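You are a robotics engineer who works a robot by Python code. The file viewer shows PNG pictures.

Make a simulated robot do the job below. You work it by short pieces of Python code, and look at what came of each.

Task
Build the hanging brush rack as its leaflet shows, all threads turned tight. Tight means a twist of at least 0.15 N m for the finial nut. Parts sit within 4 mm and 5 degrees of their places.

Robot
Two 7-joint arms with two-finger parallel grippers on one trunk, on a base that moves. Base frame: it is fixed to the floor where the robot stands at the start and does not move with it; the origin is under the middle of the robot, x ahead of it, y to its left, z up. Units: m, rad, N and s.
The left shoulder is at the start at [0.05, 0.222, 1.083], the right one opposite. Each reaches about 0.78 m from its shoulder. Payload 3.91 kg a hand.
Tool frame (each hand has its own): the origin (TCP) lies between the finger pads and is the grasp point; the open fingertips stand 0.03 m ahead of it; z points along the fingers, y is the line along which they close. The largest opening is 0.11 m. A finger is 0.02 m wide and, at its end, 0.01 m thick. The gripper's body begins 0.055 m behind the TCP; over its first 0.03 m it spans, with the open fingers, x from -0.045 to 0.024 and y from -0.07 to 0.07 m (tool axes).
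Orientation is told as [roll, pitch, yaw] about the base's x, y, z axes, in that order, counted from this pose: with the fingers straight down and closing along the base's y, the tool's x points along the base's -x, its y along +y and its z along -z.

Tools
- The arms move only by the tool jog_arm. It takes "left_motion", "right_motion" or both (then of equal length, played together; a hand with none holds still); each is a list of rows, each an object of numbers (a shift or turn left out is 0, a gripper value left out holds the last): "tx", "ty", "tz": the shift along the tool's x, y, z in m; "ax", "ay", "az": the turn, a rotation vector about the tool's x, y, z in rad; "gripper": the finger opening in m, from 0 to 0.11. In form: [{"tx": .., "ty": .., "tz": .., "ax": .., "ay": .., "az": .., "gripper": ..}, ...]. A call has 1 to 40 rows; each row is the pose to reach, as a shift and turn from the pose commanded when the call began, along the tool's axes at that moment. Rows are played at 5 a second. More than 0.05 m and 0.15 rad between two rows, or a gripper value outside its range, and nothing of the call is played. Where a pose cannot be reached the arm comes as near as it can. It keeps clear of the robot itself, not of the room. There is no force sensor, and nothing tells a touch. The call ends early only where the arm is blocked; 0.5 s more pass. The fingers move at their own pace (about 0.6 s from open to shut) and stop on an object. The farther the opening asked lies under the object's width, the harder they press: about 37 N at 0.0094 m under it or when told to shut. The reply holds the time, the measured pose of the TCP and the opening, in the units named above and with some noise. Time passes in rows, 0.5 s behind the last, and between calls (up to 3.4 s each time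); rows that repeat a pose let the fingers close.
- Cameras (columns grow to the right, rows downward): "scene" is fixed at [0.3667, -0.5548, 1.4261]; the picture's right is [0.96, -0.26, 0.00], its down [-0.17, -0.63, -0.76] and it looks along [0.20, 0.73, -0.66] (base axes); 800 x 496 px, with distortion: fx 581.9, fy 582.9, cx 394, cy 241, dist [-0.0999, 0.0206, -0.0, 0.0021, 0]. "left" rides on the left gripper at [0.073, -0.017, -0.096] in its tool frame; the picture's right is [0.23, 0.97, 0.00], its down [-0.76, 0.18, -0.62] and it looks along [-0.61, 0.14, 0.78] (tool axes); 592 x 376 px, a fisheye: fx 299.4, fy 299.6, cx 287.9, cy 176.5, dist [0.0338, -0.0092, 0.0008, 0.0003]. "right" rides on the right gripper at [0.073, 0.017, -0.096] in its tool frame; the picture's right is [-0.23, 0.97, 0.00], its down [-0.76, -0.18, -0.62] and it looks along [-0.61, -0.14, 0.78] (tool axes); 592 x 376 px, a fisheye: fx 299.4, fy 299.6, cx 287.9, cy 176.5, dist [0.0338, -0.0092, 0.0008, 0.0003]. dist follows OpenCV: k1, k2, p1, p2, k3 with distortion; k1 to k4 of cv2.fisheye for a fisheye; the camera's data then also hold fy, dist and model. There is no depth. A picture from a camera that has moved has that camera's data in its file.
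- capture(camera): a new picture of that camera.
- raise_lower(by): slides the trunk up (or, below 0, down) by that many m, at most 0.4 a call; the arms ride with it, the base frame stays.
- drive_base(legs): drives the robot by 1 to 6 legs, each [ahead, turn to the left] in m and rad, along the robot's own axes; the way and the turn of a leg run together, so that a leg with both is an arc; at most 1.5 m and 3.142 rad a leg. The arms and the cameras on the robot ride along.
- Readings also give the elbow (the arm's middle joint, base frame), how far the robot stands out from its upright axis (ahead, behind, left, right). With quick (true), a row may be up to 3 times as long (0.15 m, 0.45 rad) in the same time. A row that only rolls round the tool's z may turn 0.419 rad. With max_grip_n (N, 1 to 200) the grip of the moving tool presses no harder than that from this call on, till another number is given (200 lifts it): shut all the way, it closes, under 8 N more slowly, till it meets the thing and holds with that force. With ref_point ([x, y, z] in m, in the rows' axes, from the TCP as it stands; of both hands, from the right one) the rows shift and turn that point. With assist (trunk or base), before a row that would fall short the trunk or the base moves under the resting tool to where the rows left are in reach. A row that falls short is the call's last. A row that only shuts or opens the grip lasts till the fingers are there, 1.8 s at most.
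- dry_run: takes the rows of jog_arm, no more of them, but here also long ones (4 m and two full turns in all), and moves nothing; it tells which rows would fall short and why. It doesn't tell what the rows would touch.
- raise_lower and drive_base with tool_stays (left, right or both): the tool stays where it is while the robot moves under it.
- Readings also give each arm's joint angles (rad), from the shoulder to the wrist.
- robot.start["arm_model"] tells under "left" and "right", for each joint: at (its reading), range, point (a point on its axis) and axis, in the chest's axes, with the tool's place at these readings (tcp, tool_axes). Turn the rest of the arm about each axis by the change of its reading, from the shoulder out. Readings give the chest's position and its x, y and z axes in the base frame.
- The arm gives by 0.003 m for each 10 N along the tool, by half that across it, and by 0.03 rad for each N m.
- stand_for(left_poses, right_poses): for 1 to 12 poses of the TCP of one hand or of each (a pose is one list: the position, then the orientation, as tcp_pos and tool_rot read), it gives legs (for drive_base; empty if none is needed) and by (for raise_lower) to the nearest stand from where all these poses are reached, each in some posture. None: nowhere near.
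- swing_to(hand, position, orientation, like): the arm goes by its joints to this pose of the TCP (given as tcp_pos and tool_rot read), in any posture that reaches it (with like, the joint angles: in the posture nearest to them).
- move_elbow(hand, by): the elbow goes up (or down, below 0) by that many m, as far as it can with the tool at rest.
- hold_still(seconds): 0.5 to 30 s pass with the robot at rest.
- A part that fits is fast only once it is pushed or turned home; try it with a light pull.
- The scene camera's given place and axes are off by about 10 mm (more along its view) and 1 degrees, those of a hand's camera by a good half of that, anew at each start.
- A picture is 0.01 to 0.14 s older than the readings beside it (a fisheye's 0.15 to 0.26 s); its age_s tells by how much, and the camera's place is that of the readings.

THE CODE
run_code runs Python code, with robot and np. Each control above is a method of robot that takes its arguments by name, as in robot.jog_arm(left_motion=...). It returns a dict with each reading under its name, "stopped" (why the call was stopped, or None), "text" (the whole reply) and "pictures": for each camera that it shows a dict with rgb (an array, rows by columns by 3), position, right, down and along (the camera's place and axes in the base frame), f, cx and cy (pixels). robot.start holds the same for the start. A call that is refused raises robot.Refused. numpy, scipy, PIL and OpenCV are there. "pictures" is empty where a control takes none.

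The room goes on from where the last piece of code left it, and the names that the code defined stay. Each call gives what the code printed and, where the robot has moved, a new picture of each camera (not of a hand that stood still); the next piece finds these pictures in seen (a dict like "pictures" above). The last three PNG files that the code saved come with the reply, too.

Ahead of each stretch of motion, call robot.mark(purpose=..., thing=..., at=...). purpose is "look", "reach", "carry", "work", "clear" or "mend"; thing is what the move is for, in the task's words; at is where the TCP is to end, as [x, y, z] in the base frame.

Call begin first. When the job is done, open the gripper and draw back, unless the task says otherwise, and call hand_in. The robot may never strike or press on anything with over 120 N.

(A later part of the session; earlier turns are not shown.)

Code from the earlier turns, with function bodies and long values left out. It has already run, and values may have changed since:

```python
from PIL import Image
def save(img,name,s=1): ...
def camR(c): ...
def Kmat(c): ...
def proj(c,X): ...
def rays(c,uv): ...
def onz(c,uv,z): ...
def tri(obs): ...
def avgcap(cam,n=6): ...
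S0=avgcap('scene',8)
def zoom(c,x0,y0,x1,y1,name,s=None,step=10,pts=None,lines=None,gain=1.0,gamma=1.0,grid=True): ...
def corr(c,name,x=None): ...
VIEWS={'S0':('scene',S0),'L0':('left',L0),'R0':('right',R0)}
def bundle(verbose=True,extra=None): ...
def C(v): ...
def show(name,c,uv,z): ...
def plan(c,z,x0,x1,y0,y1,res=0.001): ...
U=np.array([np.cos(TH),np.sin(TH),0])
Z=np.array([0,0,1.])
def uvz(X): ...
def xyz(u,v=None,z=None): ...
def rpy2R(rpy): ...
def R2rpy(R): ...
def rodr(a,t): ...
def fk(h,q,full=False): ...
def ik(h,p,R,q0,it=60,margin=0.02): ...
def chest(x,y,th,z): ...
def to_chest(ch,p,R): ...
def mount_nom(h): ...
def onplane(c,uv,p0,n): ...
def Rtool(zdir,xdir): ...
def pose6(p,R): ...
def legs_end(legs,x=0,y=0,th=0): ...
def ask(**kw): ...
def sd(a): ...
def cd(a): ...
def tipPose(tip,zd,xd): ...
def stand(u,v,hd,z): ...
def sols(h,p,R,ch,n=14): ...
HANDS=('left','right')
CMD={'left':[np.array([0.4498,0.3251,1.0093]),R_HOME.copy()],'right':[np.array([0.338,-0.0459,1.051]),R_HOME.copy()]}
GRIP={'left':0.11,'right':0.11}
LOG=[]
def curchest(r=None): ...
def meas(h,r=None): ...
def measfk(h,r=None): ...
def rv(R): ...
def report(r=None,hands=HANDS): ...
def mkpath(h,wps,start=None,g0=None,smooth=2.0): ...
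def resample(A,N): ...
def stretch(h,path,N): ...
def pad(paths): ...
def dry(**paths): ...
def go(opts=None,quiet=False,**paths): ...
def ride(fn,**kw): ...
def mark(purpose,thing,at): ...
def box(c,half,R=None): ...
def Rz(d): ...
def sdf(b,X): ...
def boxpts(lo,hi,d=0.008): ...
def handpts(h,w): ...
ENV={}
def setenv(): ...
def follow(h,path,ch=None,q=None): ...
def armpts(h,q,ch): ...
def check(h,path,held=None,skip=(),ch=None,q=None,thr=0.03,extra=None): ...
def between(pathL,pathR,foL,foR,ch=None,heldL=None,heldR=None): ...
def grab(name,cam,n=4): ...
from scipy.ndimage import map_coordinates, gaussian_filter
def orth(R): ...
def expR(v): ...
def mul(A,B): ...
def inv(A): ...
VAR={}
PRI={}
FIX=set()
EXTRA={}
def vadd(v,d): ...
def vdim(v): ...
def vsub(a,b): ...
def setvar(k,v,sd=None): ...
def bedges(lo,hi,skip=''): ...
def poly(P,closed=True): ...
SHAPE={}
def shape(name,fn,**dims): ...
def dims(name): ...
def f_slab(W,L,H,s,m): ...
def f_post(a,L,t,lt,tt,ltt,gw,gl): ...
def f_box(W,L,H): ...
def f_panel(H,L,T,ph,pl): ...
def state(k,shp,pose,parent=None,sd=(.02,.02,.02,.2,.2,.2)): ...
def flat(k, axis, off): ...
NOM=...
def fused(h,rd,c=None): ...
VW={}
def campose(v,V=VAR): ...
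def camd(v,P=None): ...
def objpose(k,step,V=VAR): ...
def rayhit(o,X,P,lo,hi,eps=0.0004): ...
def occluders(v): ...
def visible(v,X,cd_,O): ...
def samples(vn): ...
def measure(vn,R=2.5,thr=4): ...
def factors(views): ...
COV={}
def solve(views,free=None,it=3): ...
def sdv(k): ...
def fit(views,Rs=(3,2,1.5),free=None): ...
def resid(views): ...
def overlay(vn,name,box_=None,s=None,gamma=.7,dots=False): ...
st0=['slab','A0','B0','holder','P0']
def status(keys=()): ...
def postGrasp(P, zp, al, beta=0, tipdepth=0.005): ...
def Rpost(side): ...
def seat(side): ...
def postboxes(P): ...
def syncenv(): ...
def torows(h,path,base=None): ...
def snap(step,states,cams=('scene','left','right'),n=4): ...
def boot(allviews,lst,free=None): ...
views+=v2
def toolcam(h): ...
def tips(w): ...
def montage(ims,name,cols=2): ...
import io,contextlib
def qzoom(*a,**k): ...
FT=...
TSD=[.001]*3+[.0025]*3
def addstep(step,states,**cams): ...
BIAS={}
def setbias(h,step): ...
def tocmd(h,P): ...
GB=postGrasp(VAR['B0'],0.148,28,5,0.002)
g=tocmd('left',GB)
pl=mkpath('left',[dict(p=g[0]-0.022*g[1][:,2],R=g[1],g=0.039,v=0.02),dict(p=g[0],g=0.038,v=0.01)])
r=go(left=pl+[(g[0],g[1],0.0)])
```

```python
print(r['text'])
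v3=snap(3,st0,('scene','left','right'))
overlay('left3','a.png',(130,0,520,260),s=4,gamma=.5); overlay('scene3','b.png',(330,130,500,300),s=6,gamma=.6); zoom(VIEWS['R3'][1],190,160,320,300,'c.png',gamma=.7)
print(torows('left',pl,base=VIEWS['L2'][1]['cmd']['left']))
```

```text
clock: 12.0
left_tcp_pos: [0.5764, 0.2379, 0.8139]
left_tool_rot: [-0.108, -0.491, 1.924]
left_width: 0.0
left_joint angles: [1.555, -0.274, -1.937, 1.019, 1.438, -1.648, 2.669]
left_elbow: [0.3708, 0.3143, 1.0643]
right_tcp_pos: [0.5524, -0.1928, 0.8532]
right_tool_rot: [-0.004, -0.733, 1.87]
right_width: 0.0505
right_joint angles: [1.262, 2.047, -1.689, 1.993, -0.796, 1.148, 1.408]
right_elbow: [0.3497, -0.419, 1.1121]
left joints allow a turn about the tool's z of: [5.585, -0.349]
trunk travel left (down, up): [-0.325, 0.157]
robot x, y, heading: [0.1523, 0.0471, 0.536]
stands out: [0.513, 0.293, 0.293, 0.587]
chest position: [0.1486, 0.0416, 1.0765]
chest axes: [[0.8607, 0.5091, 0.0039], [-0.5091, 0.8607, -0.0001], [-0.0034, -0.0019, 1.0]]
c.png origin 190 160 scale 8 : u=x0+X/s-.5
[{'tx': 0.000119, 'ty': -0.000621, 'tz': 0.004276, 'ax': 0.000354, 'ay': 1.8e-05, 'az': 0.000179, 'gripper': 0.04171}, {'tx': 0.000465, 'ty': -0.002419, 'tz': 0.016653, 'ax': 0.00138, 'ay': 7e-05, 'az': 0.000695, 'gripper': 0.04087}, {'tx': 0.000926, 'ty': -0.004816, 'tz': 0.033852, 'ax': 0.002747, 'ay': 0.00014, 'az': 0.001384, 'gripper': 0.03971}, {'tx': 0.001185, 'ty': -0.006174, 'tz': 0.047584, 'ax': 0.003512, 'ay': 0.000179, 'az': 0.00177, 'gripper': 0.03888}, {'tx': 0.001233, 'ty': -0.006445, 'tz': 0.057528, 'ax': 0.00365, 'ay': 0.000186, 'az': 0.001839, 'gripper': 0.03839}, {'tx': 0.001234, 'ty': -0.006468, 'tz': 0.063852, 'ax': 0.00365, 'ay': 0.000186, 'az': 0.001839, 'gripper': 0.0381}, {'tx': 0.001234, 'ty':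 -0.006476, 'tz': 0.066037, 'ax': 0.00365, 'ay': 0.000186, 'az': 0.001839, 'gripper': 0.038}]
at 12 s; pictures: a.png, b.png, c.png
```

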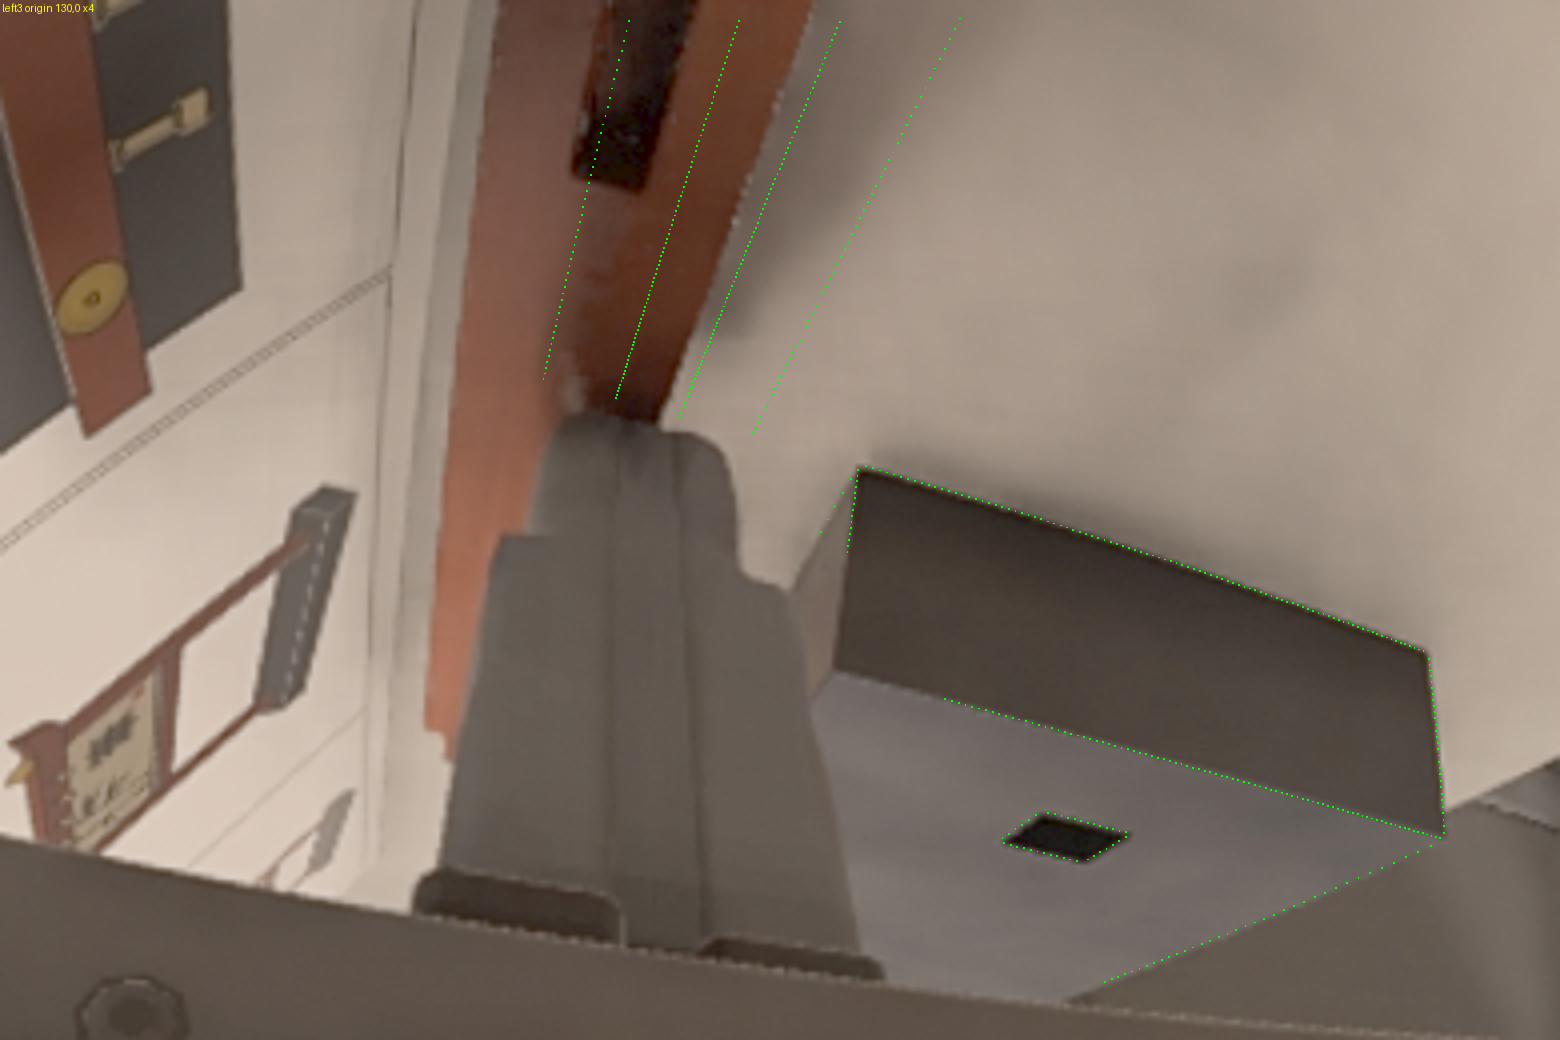

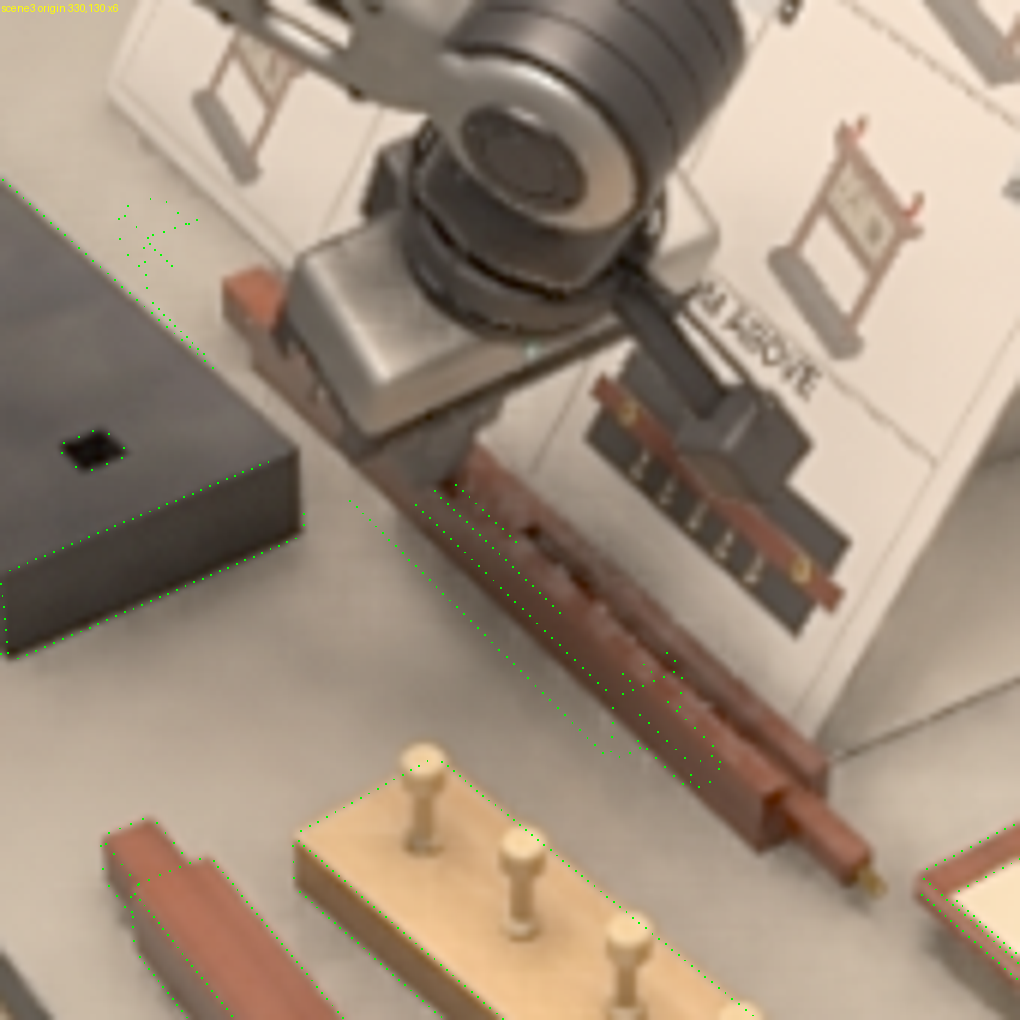

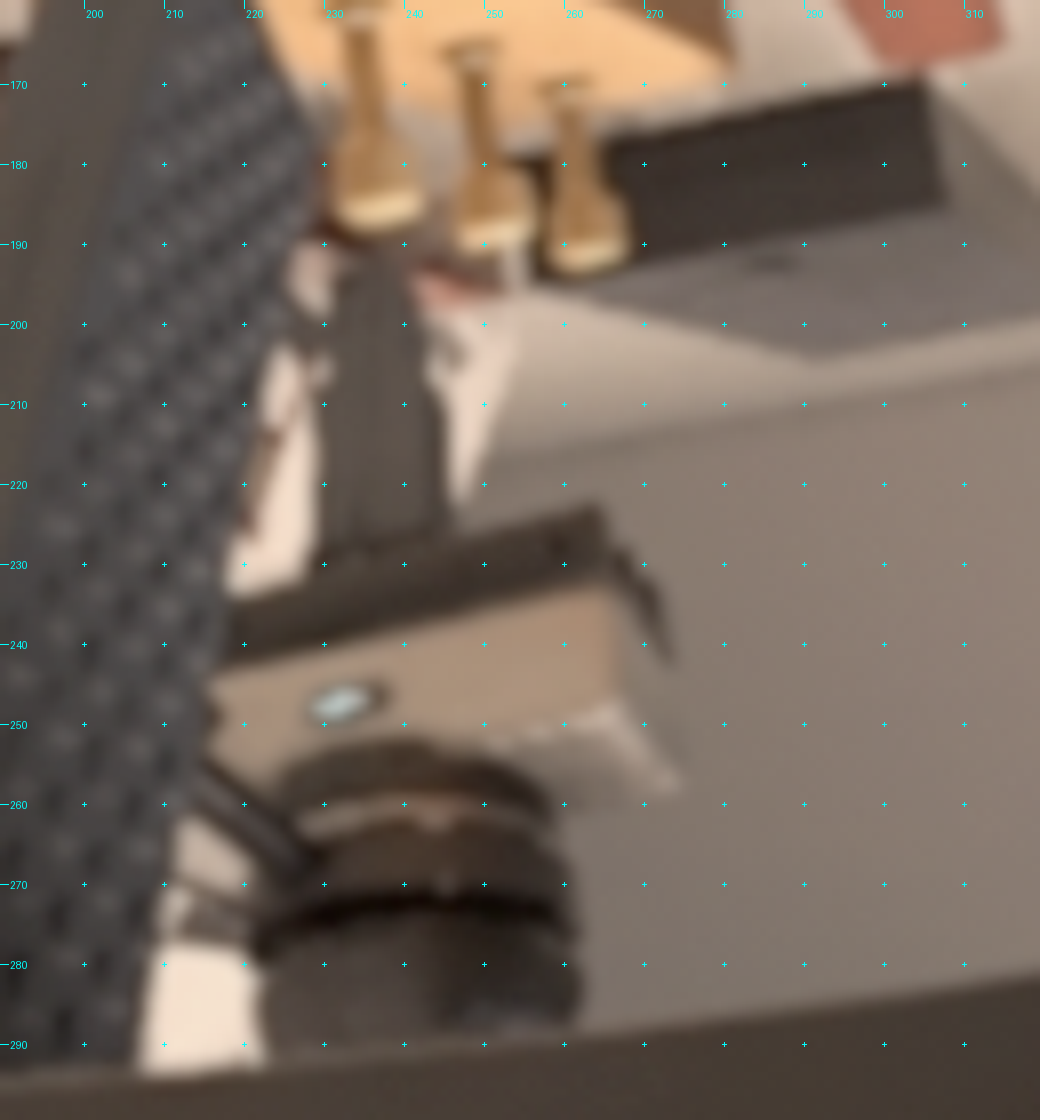

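```python
P_=VAR['B0']; state('B1','post',(P_[0]+xyz(0.011,-0.041,0),P_[1].copy())); flat('B1',1,lambda d:d['a']/2)
st1=['slab','A0','B1','holder','P0']
for vn in v3: VW[vn]['states']=st1
VW['scene3']['masks']=VW['scene2']['masks']; VW['right3']['only']=['A0','holder','slab']
dp=dims('post')
fr3=lambda k:k=='B1' or k.endswith('_3')
boot(v3,[('left3','B1',(0,dp['a']/2,dp['L']-dp['gl']),(281.7,45.5)),('scene3','B1',(0,0,dp['L']+dp['ltt']+.009),(475.6,277.3)),('scene3','B1',(-dp['t']/2,dp['t']/2,-dp['lt']),(366.7,176.3))],free=fr3)
fit(v3,(4,3,2,1.5),free=fr3); resid(v3); status(['B0','B1'])
overlay('left3','a.png',(130,0,520,260),s=3,gamma=.5)
a=VIEWS['S3'][1]['rgb'].astype(int); b=S0['rgb'].astype(int); save(np.clip(128+3*(a-b),0,255).astype(np.uint8)[0:330,300:720],'b.png',3)
P_=VAR['B1']; 
for zp in(0,.1,.2,.269):
    X=P_[0]+P_[1]@np.array([0.012,-0.012,zp]); print(zp,uvz(X),sdf(ENV['leaflet'],X[None]))
```

```text
[[-13.6, 21.9], [-4.0, -4.5], [-1.8, -4.3]]
('scene3', 'slab') 293 med 0.10; ('scene3', 'A0') 341 med 0.08; ('scene3', 'B1') 140 med 0.40; ('scene3', 'holder') 276 med 0.06; ('scene3', 'P0') 124 med 0.05; ('left3', 'slab') 306 med 0.19; ('left3', 'B1') 89 med 0.16; ('right3', 'slab') 117 med 0.18; ('right3', 'A0') 307 med 0.20; ('right3', 'holder') 362 med 0.16; 
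left mount [-8.1  3.7  3.9  0.3 -1.2 -0.8] None
right mount [  0.9   3.4   9.2 -16.2   1.8  -1.1] None
scene [-6.8  2.1 -2.   2.6  4.2 15.5] None zt [0.7602] None
slab {'W': 103.46, 'L': 339.64, 'H': 33.17, 's': 269.89, 'm': 16.43} None
post {'a': 23.49, 'L': 269.31, 't': 15.7, 'lt': 24.97, 'tt': 9.75, 'ltt': 27.97, 'gw': 7.2, 'gl': 129.5} None
holder {'W': 49.7, 'L': 289.4, 'H': 19.12} None
panel {'H': 103.53, 'L': 258.08, 'T': 5.83, 'ph': 100.01, 'pl': 236.22} None
B0 [0.6343 0.187  0.7719] [-0.0503 -0.9987  0.0001] None
B1 [0.6477 0.1462 0.7719] [-0.0669 -0.9978 -0.    ] [0.34 0.42 0.1  0.4  0.4  1.63]
0 [0.6596 0.1454 0.7599] [0.0091]
0.1 [0.653  0.0457 0.7599] [0.0088]
0.2 [ 0.6463 -0.0541  0.7599] [0.0085]
0.269 [ 0.6416 -0.123   0.7599] [0.0083]
at 12 s; pictures: a.png, b.png
```

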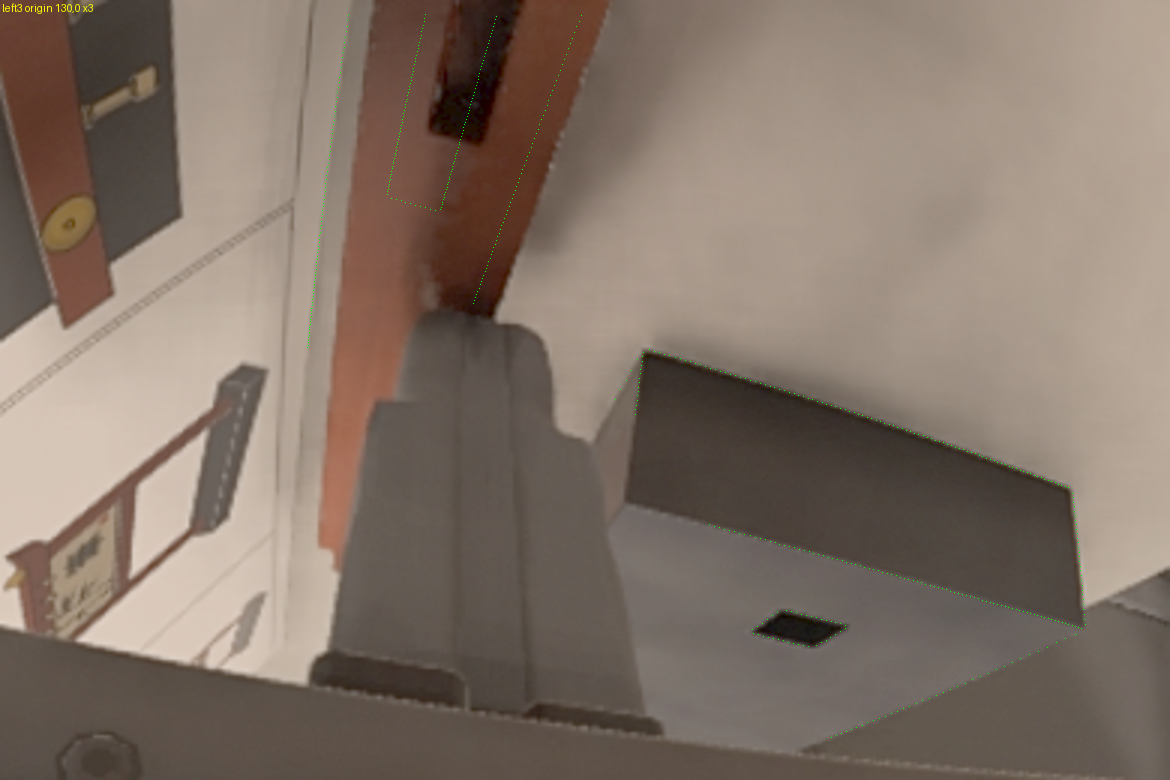

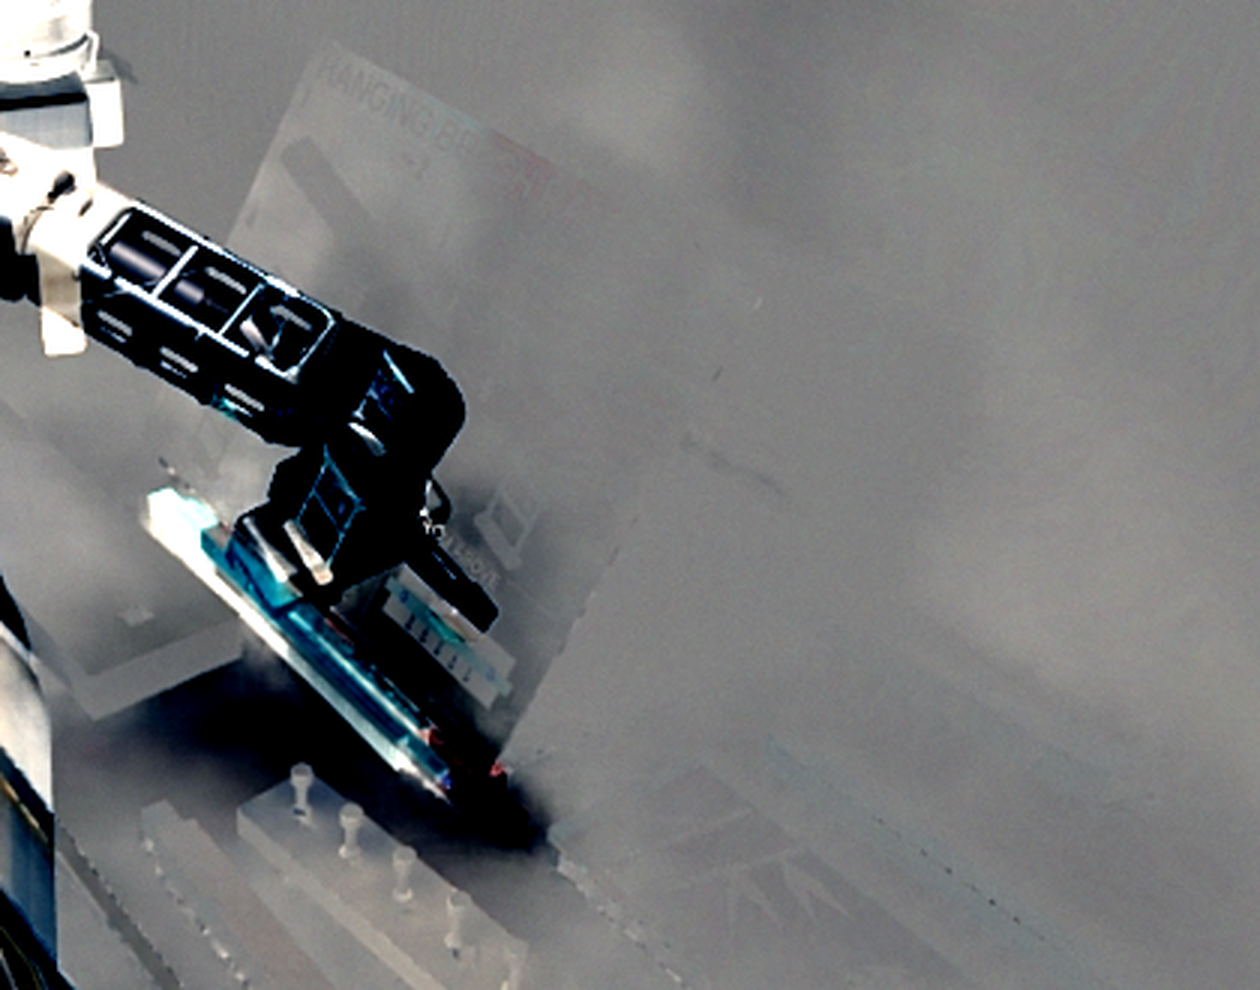

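```python
def solve(views,free=None,it=3):
    F=factors(views); F+=[(keys,f,None,None,n) for n,(keys,f) in EXTRA.items() if n.startswith('boot')]; used=set(k for f in F for k in f[0])
    for n,(keys,f) in EXTRA.items():
        if not n.startswith('boot') and any(k in used for k in keys if not k.startswith('d_')): F.append((keys,f,None,None,n))
    used=set(k for f in F for k in f[0])
    keys=[k for k in VAR if k in used and k not in FIX and(free is None or free(k))]; ix={}; n=0
    for k in keys: ix[k]=slice(n,n+vdim(VAR[k])); n+=vdim(VAR[k])
    for k in keys:
        if k in PRI: F.append(([k],lambda a,k=k:vsub(a,PRI[k][0])/PRI[k][1],None,None,'prior'))
    for _ in range(it):
        Hs=np.eye(n)*1e-3; g=np.zeros(n)
        for ks,f,sig,c,_n in F:
            fk_=[k for k in ks if k in ix]
            if not fk_: continue
            a=[VAR[k] for k in ks]; r=f(*a); w=np.ones(len(r)) if sig is None else 1/sig/np.sqrt(1+(r/c)**2); J=[]; cols=[]
            for k in fk_:
                i=ks.index(k); D=vdim(a[i])
                for e in np.eye(D)*1e-5: J.append((f(*(a[:i]+[vadd(a[i],e)]+a[i+1:]))-r)/1e-5)
                cols+=list(range(ix[k].start,ix[k].stop))
            J=np.array(J).T*w[:,None]; Hs[np.ix_(cols,cols)]+=J.T@J; g[cols]+=J.T@(r*w)
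        dx=-np.linalg.solve(Hs,g)
        for k in keys: VAR[k]=vadd(VAR[k],dx[ix[k]])
    COV['C']=np.linalg.inv(Hs); COV['ix']=ix
for vn in v3: VW[vn]['meas'].pop('B1',None)
boot(v3,[('left3','B1',(0,dp['a']/2,dp['L']-dp['gl']),(281.7,45.5)),('scene3','B1',(0,0,dp['L']+dp['ltt']+.009),(475.6,277.3)),('scene3','B1',(-dp['t']/2,dp['t']/2,-dp['lt']),(366.7,176.3))],free=fr3)
fit(v3,(3,2,1.5),free=fr3); resid(v3)
P_=VAR['B1']; print(uvz(P_[0]),uvz(P_[1].T))
for zp in(0,.1,.2,.269):
    X=P_[0]+P_[1]@np.array([0.012,-0.012,zp]); print(zp,uvz(X),sdf(ENV['leaflet'],X[None]))
setbias('left',3); T=VAR['t_left_3']; print('tip',uvz(T[0]+0.03*T[1][:,2]), mul(inv(P_),(T[0]+0.03*T[1][:,2],T[1]))[0])
montage([overlay('left3',None,(200,0,420,230),s=4,gamma=.5),overlay('scene3',None,(350,160,500,300),s=6,gamma=.6)],'a.png')
```

```text
[[-0.1, -0.0], [-0.0, 0.6], [-0.5, -0.4]]
('scene3', 'slab') 294 med 0.10; ('scene3', 'A0') 341 med 0.08; ('scene3', 'B1') 184 med 0.13; ('scene3', 'holder') 276 med 0.06; ('scene3', 'P0') 124 med 0.05; ('left3', 'slab') 306 med 0.20; ('left3', 'B1') 261 med 0.20; ('right3', 'slab') 114 med 0.16; ('right3', 'A0') 307 med 0.21; ('right3', 'holder') 362 med 0.16; 
[0.6399 0.1335 0.7719] [[ 0.9993 -0.0371  0.    ]
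 [-0.      0.      1.    ]
 [-0.0371 -0.9993  0.    ]]
0 [0.6518 0.1331 0.7599] [0.0159]
0.1 [0.6481 0.0332 0.7599] [0.0126]
0.2 [ 0.6444 -0.0668  0.7599] [0.0093]
0.269 [ 0.6419 -0.1357  0.7599] [0.0115]
left true-cmd mm [-0.1 -3.7 17.2] tool-axes mrad [ 1.1 -2.1  0. ]
tip [0.626  0.0356 0.7877] [-0.0102  0.0158  0.0984]
at 12 s; pictures: a.png
```

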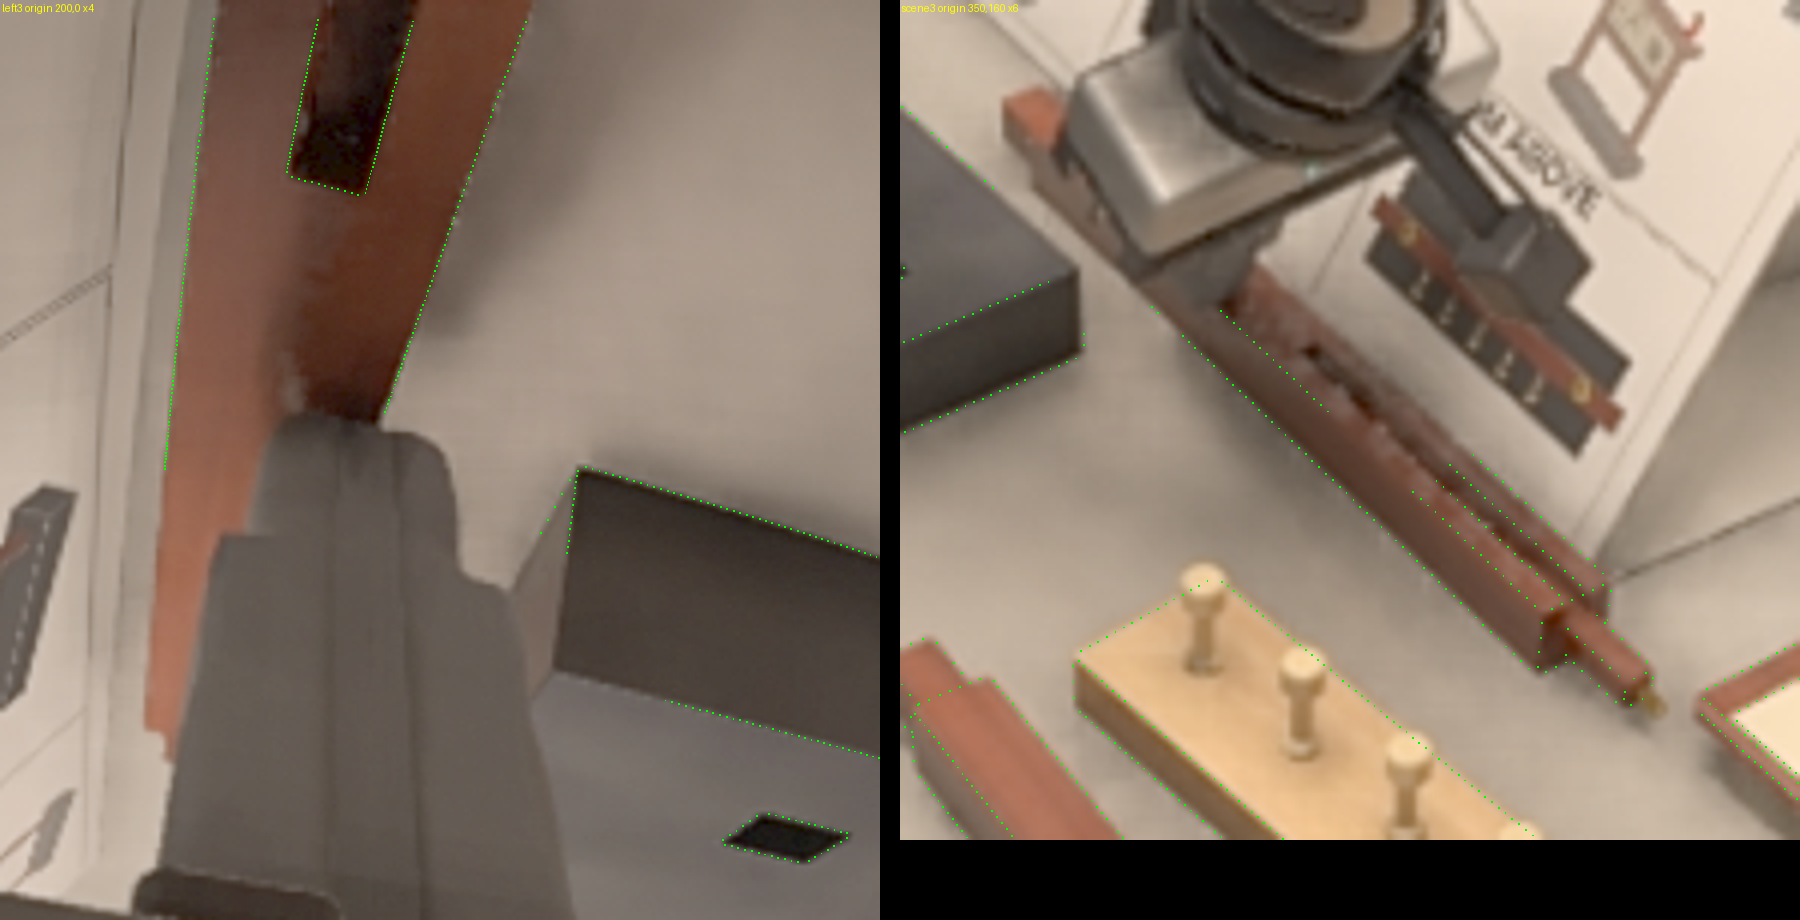

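```python
_mk=mkpath
def mkpath(h,wps,start=None,g0=None,smooth=2.0):
    P=_mk(h,wps,start,g0,smooth); gl=GRIP[h] if g0 is None else g0; goals=[w['g'] for w in wps if 'g' in w]; out=[]
    # one step per new opening, given when the smooth ramp has begun
    for p,R,g in P:
        if goals and (abs(goals[0]-gl)<1e-6): goals.pop(0)
        if goals and (g-gl)/(goals[0]-gl)>0.25: gl=goals.pop(0)
        out.append((p,R,gl))
    return out
ENV['postB']=box(VAR['B1'][0]+VAR['B1'][1]@np.array([0,0,.141]),(.012,.012,.166),VAR['B1'][1])
BIAS['left']=(xyz(0.0008,0,-0.0003),expR(np.array([-.002,0,-.001])))
G1=postGrasp(VAR['B1'],0.11,28,9,0.0); G1=(G1[0]-0.0015*U+0.0008*Z,G1[1]); g=tocmd('left',G1)
up=CMD['left'][0]+xyz(0,-0.004,0.026)
pl=mkpath('left',[dict(p=up,v=0.014),dict(p=g[0]-0.03*g[1][:,2],R=g[1],g=0.038,n=4),dict(n=1),dict(p=g[0],v=0.008)])
print([round(x[2],3) for x in pl]); check('left',pl[3:])
for p,R,gg in pl: print(uvz(p+0.03*R[:,2]).round(4),gg)
```

```text
[0.0, 0.0, 0.0, 0.038, 0.038, 0.038, 0.038, 0.038, 0.038, 0.038, 0.038, 0.038, 0.038]
left 10 rows; near: {'finger-table': (3.7, 9), 'finger-slab': (15.1, 0), 'finger-leaflet': (1.4, 9), 'finger-postB': (3.2, 9), 'body-leaflet': (7.9, 9)}
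   ik err max 0.0000 q end [ 1.48 -0.3  -1.89  0.97  1.31 -1.65  2.71] elbow [0.455 0.158 1.046]
[0.626  0.0387 0.7738] 0.0
[0.626  0.0372 0.7835] 0.0
[0.6262 0.034  0.7934] 0.0
[0.6267 0.0288 0.7972] 0.038
[0.6274 0.0225 0.7978] 0.038
[0.6281 0.0163 0.7985] 0.038
[0.6286 0.0115 0.799 ] 0.038
[0.6291 0.0105 0.7977] 0.038
[0.6299 0.013  0.793 ] 0.038
[0.6311 0.0165 0.7863] 0.038
[0.6323 0.0201 0.7796] 0.038
[0.6332 0.0227 0.7747] 0.038
[0.6335 0.0236 0.773 ] 0.038
at 12 s; pictures: none, as the robot has not moved
```

```python
pl=[(p,R,0.0 if i<4 else gg) for i,(p,R,gg) in enumerate(pl)]
mark('mend','post',G1[0])
r=go(left=pl)
v4=snap(4,st1,('scene','left')); VW['scene4']['masks']=VW['scene2']['masks']
montage([overlay('left4',None,(170,0,450,250),s=4,gamma=.5),overlay('scene4',None,(350,150,500,300),s=6,gamma=.6)],'a.png')
```

```text
t 15.0 stopped None base [0.1524, 0.047, 0.536] chest [0.1511, 0.0419, 1.0775]
left uvz [0.6285 0.0073 0.8014] meas-cmd mm [-0.4 -2.4  2.2] mrad [-2.2 -2.8 -2.9] | fk-cmd [ 1.  -1.7  3.7] [-2.3 -2.3 -3.3] w 0.0379
   q [1.522, -0.309, -1.943, 0.99, 1.374, -1.616, 2.724] elbow [0.458 0.158 1.058]
at 15 s; pictures: scene, left
```

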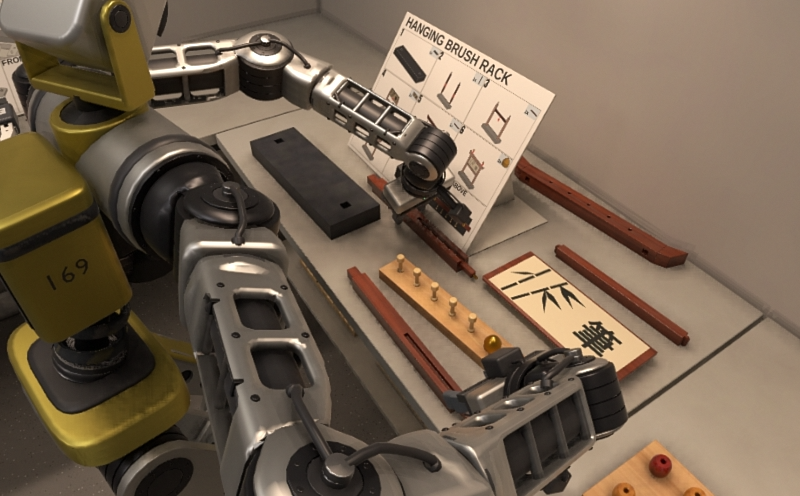

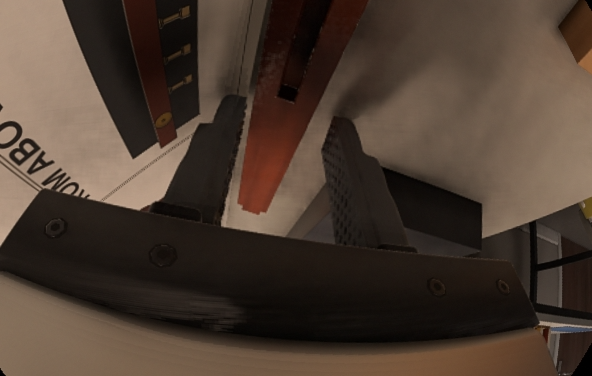

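```python
P_=VAR['B1']; state('B2','post',(P_[0].copy(),P_[1].copy())); flat('B2',1,lambda d:d['a']/2)
st2=['slab','A0','B2','holder','P0']
for vn in v4: VW[vn]['states']=st2
fit(v4,(5,3,2,1.5),free=lambda k:k=='B2' or k.endswith('_4')); resid(v4)
P_=VAR['B2']; print(uvz(P_[0]),uvz(P_[1][:,2]),uvz(VAR['B1'][0]))
T=VAR['t_left_4']; print('true-cmd',uvz(T[0]-CMD['left'][0])*1e3,'tip',uvz(T[0]+0.03*T[1][:,2]))
for k,v in handpts('left',0.038).items():
    X=T[0]+v@T[1].T; print(k,{n:round(float(sdf(ENV[n],X).min())*1e3,1) for n in('table','leaflet','postB','slab')})
montage([overlay('left4',None,(170,0,450,250),s=4,gamma=.5),overlay('scene4',None,(350,150,500,300),s=6,gamma=.6)],'a.png')
print(r['text'])
```

```text
('scene4', 'slab') 286 med 0.10; ('scene4', 'A0') 339 med 0.08; ('scene4', 'B2') 140 med 0.09; ('scene4', 'holder') 276 med 0.06; ('scene4', 'P0') 123 med 0.06; ('left4', 'slab') 161 med 0.09; ('left4', 'B2') 703 med 0.20; ('left4', 'holder') 53 med 0.22; 
[0.6409 0.1332 0.7719] [-0.0399 -0.9992  0.0001] [0.6399 0.1335 0.7719]
true-cmd [-0.6255 -2.7853  2.5986] tip [0.6329 0.0208 0.7756]
finger {'table': 6.3, 'leaflet': 2.9, 'postB': 3.2, 'slab': 23.8}
body {'table': 67.8, 'leaflet': 9.6, 'postB': 54.3, 'slab': 72.3}
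cam {'table': 76.2, 'leaflet': 34.6, 'postB': 52.5, 'slab': 168.6}
wrist {'table': 137.8, 'leaflet': 73.7, 'postB': 115.3, 'slab': 156.8}
clock: 15.0
left_tcp_pos: [0.5863, 0.2264, 0.8014]
left_tool_rot: [-0.182, -0.48, 1.971]
left_width: 0.0379
left_joint angles: [1.522, -0.309, -1.943, 0.99, 1.374, -1.616, 2.724]
left_elbow: [0.3737, 0.3085, 1.0581]
right_tcp_pos: [0.5539, -0.1939, 0.8531]
right_tool_rot: [0.003, -0.733, 1.868]
right_width: 0.0505
right_joint angles: [1.262, 2.049, -1.688, 1.993, -0.796, 1.15, 1.41]
right_elbow: [0.3474, -0.4185, 1.1135]
left joints allow a turn about the tool's z of: [5.585, -0.175]
trunk travel left (down, up): [-0.319, 0.164]
robot x, y, heading: [0.1524, 0.047, 0.536]
stands out: [0.513, 0.293, 0.293, 0.588]
chest position: [0.1511, 0.0419, 1.0775]
chest axes: [[0.8608, 0.5089, 0.0007], [-0.5089, 0.8608, 0.0], [-0.0006, -0.0003, 1.0]]
at 15 s; pictures: none, as the robot has not moved
```

```python
overlay('left4','a.png',(170,0,450,250),s=4,gamma=.5)
T=VAR['t_left_4']; sc4=camd('scene4'); w=0.02
lines=[proj(sc4,T[0]+np.array(l)@T[1].T) for sg in(1,-1) for l in([(.01,sg*w,-.055),(.01,sg*w,.03),(-.01,sg*w,.03),(-.01,sg*w,-.055)],[(.01,sg*(w+.01),.0),(.01,sg*(w+.01),.03),(-.01,sg*(w+.01),.03),(-.01,sg*(w+.01),.0)])]
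lines+=[proj(sc4,T[0]+np.array([(.024,-.07,-.055),(.024,.07,-.055),(-.045,.07,-.055),(-.045,.07,-.085),(.024,.07,-.085),(.024,-.07,-.085),(.024,-.07,-.055)])@T[1].T)]
zoom(VIEWS['S4'][1],370,150,490,260,'b.png',gamma=.6,lines=lines,s=9,grid=False)
for l in LOG: print(l['clock'],l['chest position'],l['chest axes'][0][2],l['trunk travel left (down, up)'])
h='left'; c=VIEWS['L4'][1]; P=mul((np.array(c['position']),orth(camR(c))),inv(NOM[h])); print(uvz(P[0]-CMD[h][0])*1e3)
```

```text
b.png origin 370 150 scale 9 : u=x0+X/s-.5
2.1 [0.15, 0.0424, 1.0834] 0.0 [-0.325, 0.157]
10.1 [0.1518, 0.0418, 1.0793] 0.0 [-0.325, 0.157]
12.0 [0.1486, 0.0416, 1.0765] 0.0039 [-0.325, 0.157]
15.0 [0.1511, 0.0419, 1.0775] 0.0007 [-0.319, 0.164]
[-1.1792 -2.8042  2.8952]
at 15 s; pictures: a.png, b.png
```

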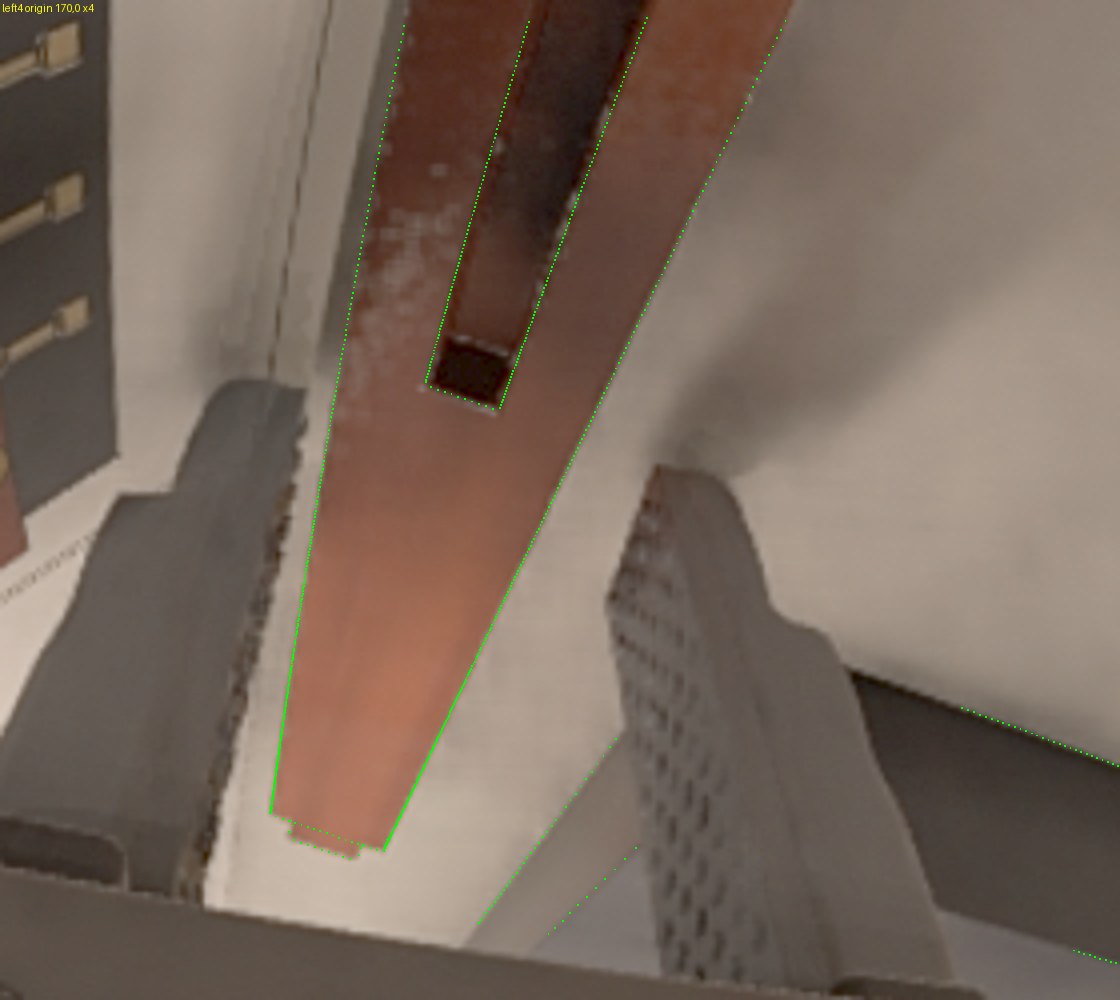

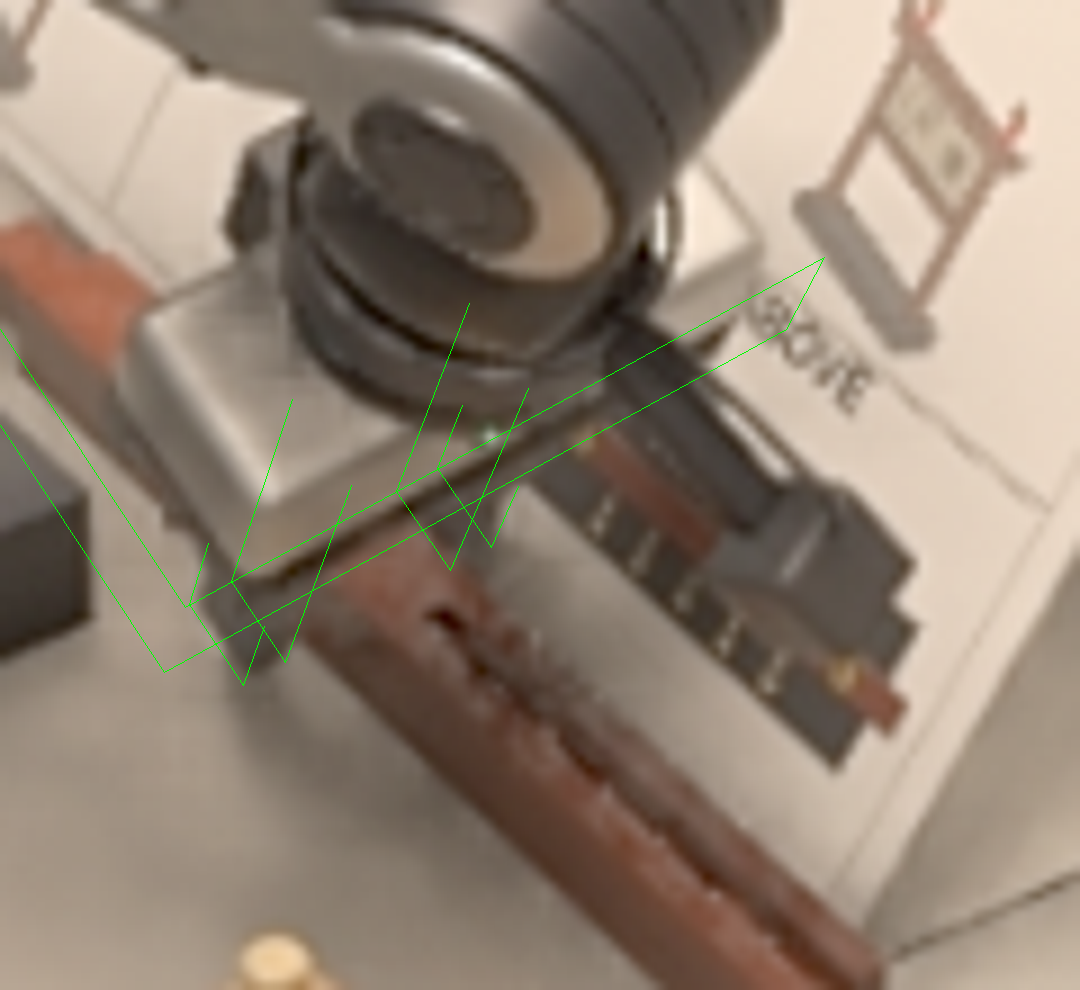

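```python
P_=VAR['B2']; Pn=(P_[0]-0.0145*U,P_[1])
GB=postGrasp(Pn,0.111,28,0,0.003); g=tocmd('left',GB)
T=VAR['t_left_4']
pl=mkpath('left',[dict(p=T[0]-0.003*U,n=1),dict(p=g[0]+0.001*Z,R=g[1],n=4),dict(p=g[0],n=1)])
pl+= [pl[-1]]*2+[(g[0],g[1],0.0)]
mark('mend','post',GB[0])
r=go(dict(max_grip_n=35),left=pl)
```

```text
t 17.4 stopped None base [0.1524, 0.0471, 0.536] chest [0.1515, 0.0422, 1.0774]
left uvz [0.6213 0.0078 0.7945] meas-cmd mm [ 0.6 -0.4 -1.2] mrad [ 0.3 -3.1  2.7] | fk-cmd [ 1.2 -1.8  0.5] [-0.5 -3.7  0.2] w 0.0235
   q [1.473, -0.358, -1.916, 0.838, 1.44, -1.686, 2.569] elbow [0.454 0.145 1.042]
at 17 s; pictures: scene, left
```

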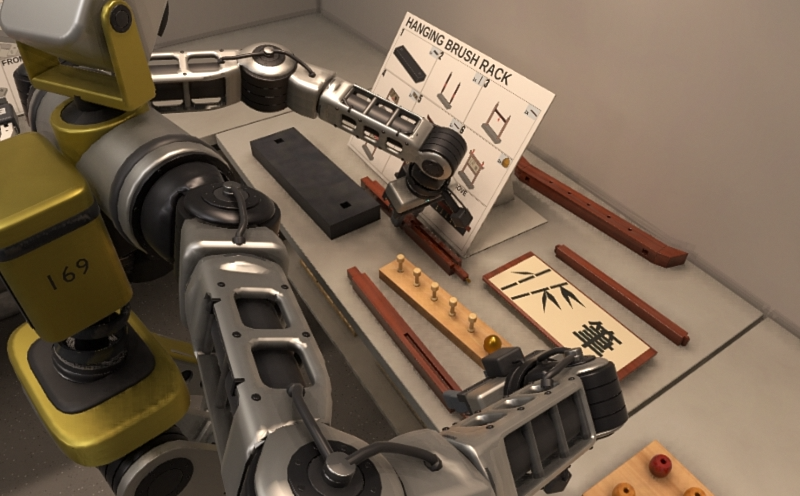

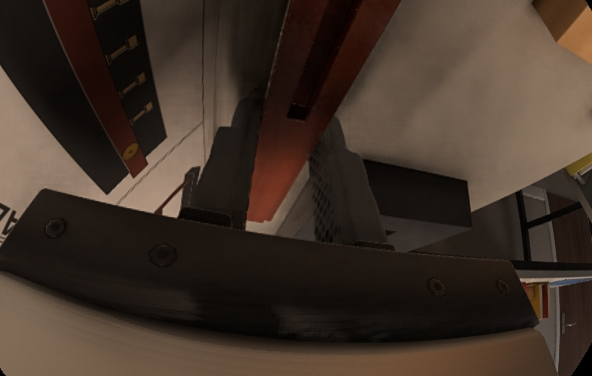

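```python
def inhand(k,shp,h,step,Pworld,sd=(.004,.004,.004,.03,.03,.03)): state(k,shp,mul(inv(VAR[f't_{h}_{step}']),Pworld),parent=h,sd=sd)
st3=['slab','A0','Bh','holder','P0']
v5=snap(5,st3,('scene','left')); VW['scene5']['masks']=VW['scene2']['masks']
inhand('Bh','post','left',5,Pn)
fit(v5,(6,4,3,2,1.5),free=lambda k:k=='Bh' or k.endswith('_5')); resid(v5)
print(VAR['Bh'][0],VAR['Bh'][1],sdv('Bh')); P_=objpose('Bh',5); print(uvz(P_[0]),uvz(P_[1].T)); setbias('left',5)
montage([overlay('left5',None,(190,0,450,250),s=3,gamma=.5),overlay('scene5',None,(350,150,500,300),s=5,gamma=.6)],'a.png')
def partpts(shp,P,d=0.008):
    X=np.vstack([boxpts(lo,hi,d) for lo,hi in SHAPE[shp](*VAR['d_'+shp])[0]]); return P[0]+X@P[1].T
def toolfor(k,Ppart): return mul(Ppart,inv(VAR[k]))
SR=seat('R'); hov=(SR[0]+Z*(0.025+0.006),SR[1]); T1=tocmd('left',toolfor('Bh',hov)); p0,R0_=CMD['left']; d=rv(T1[1]@R0_.T)
ENV.pop('postB',None)
pl=mkpath('left',[dict(p=p0+xyz(-0.004,0.002,0.03),v=0.018),dict(p=p0+xyz(-0.04,0.03,0.11),R=expR(.3*d)@R0_),dict(p=T1[0]+xyz(0.005,-0.008,0.03),R=expR(.85*d)@R0_),dict(p=T1[0]+0.016*Z,R=T1[1]),dict(p=T1[0],v=0.008)])
fl=check('left',pl,held=partpts('post',VAR['Bh'])); print(uvz(T1[0])); _=dry(left=pl)
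```

```text
('scene5', 'slab') 288 med 0.10; ('scene5', 'A0') 338 med 0.08; ('scene5', 'Bh') 176 med 0.15; ('scene5', 'holder') 276 med 0.06; ('scene5', 'P0') 123 med 0.06; ('left5', 'slab') 187 med 0.15; ('left5', 'Bh') 663 med 0.18; ('left5', 'holder') 71 med 0.12; 
[-0.1008 -0.      0.0795] [[-0.003  -0.4709  0.8822]
 [-1.      0.0044 -0.001 ]
 [-0.0034 -0.8822 -0.4709]] [0.15 0.12 0.16 2.12 0.93 1.45]
[0.6262 0.1334 0.7721] [[ 0.9992 -0.0385  0.0077]
 [-0.0077 -0.0001  1.    ]
 [-0.0385 -0.9993 -0.0003]]
left true-cmd mm [ 0.5 -1.  -1. ] tool-axes mrad [ 0.7 -2.1 -2.8]
left 18 rows; near: {'finger-table': (8.9, 0), 'finger-slab': (24.6, 1), 'finger-leaflet': (29.3, 0), 'body-leaflet': (5.7, 0), 'held-table': (5.4, 0), 'held-slab': (5.7, 3), 'held-leaflet': (22.7, 0), 'held-panel': (23.8, 0)}
   ik err max 0.0000 q end [ 1.13  0.85 -1.12  1.85  2.18 -1.05  2.13] elbow [0.321 0.456 0.995]
[0.543  0.1116 0.9518]
dry 18 rows: every row is in reach
at 17 s; pictures: scene, a.png
```

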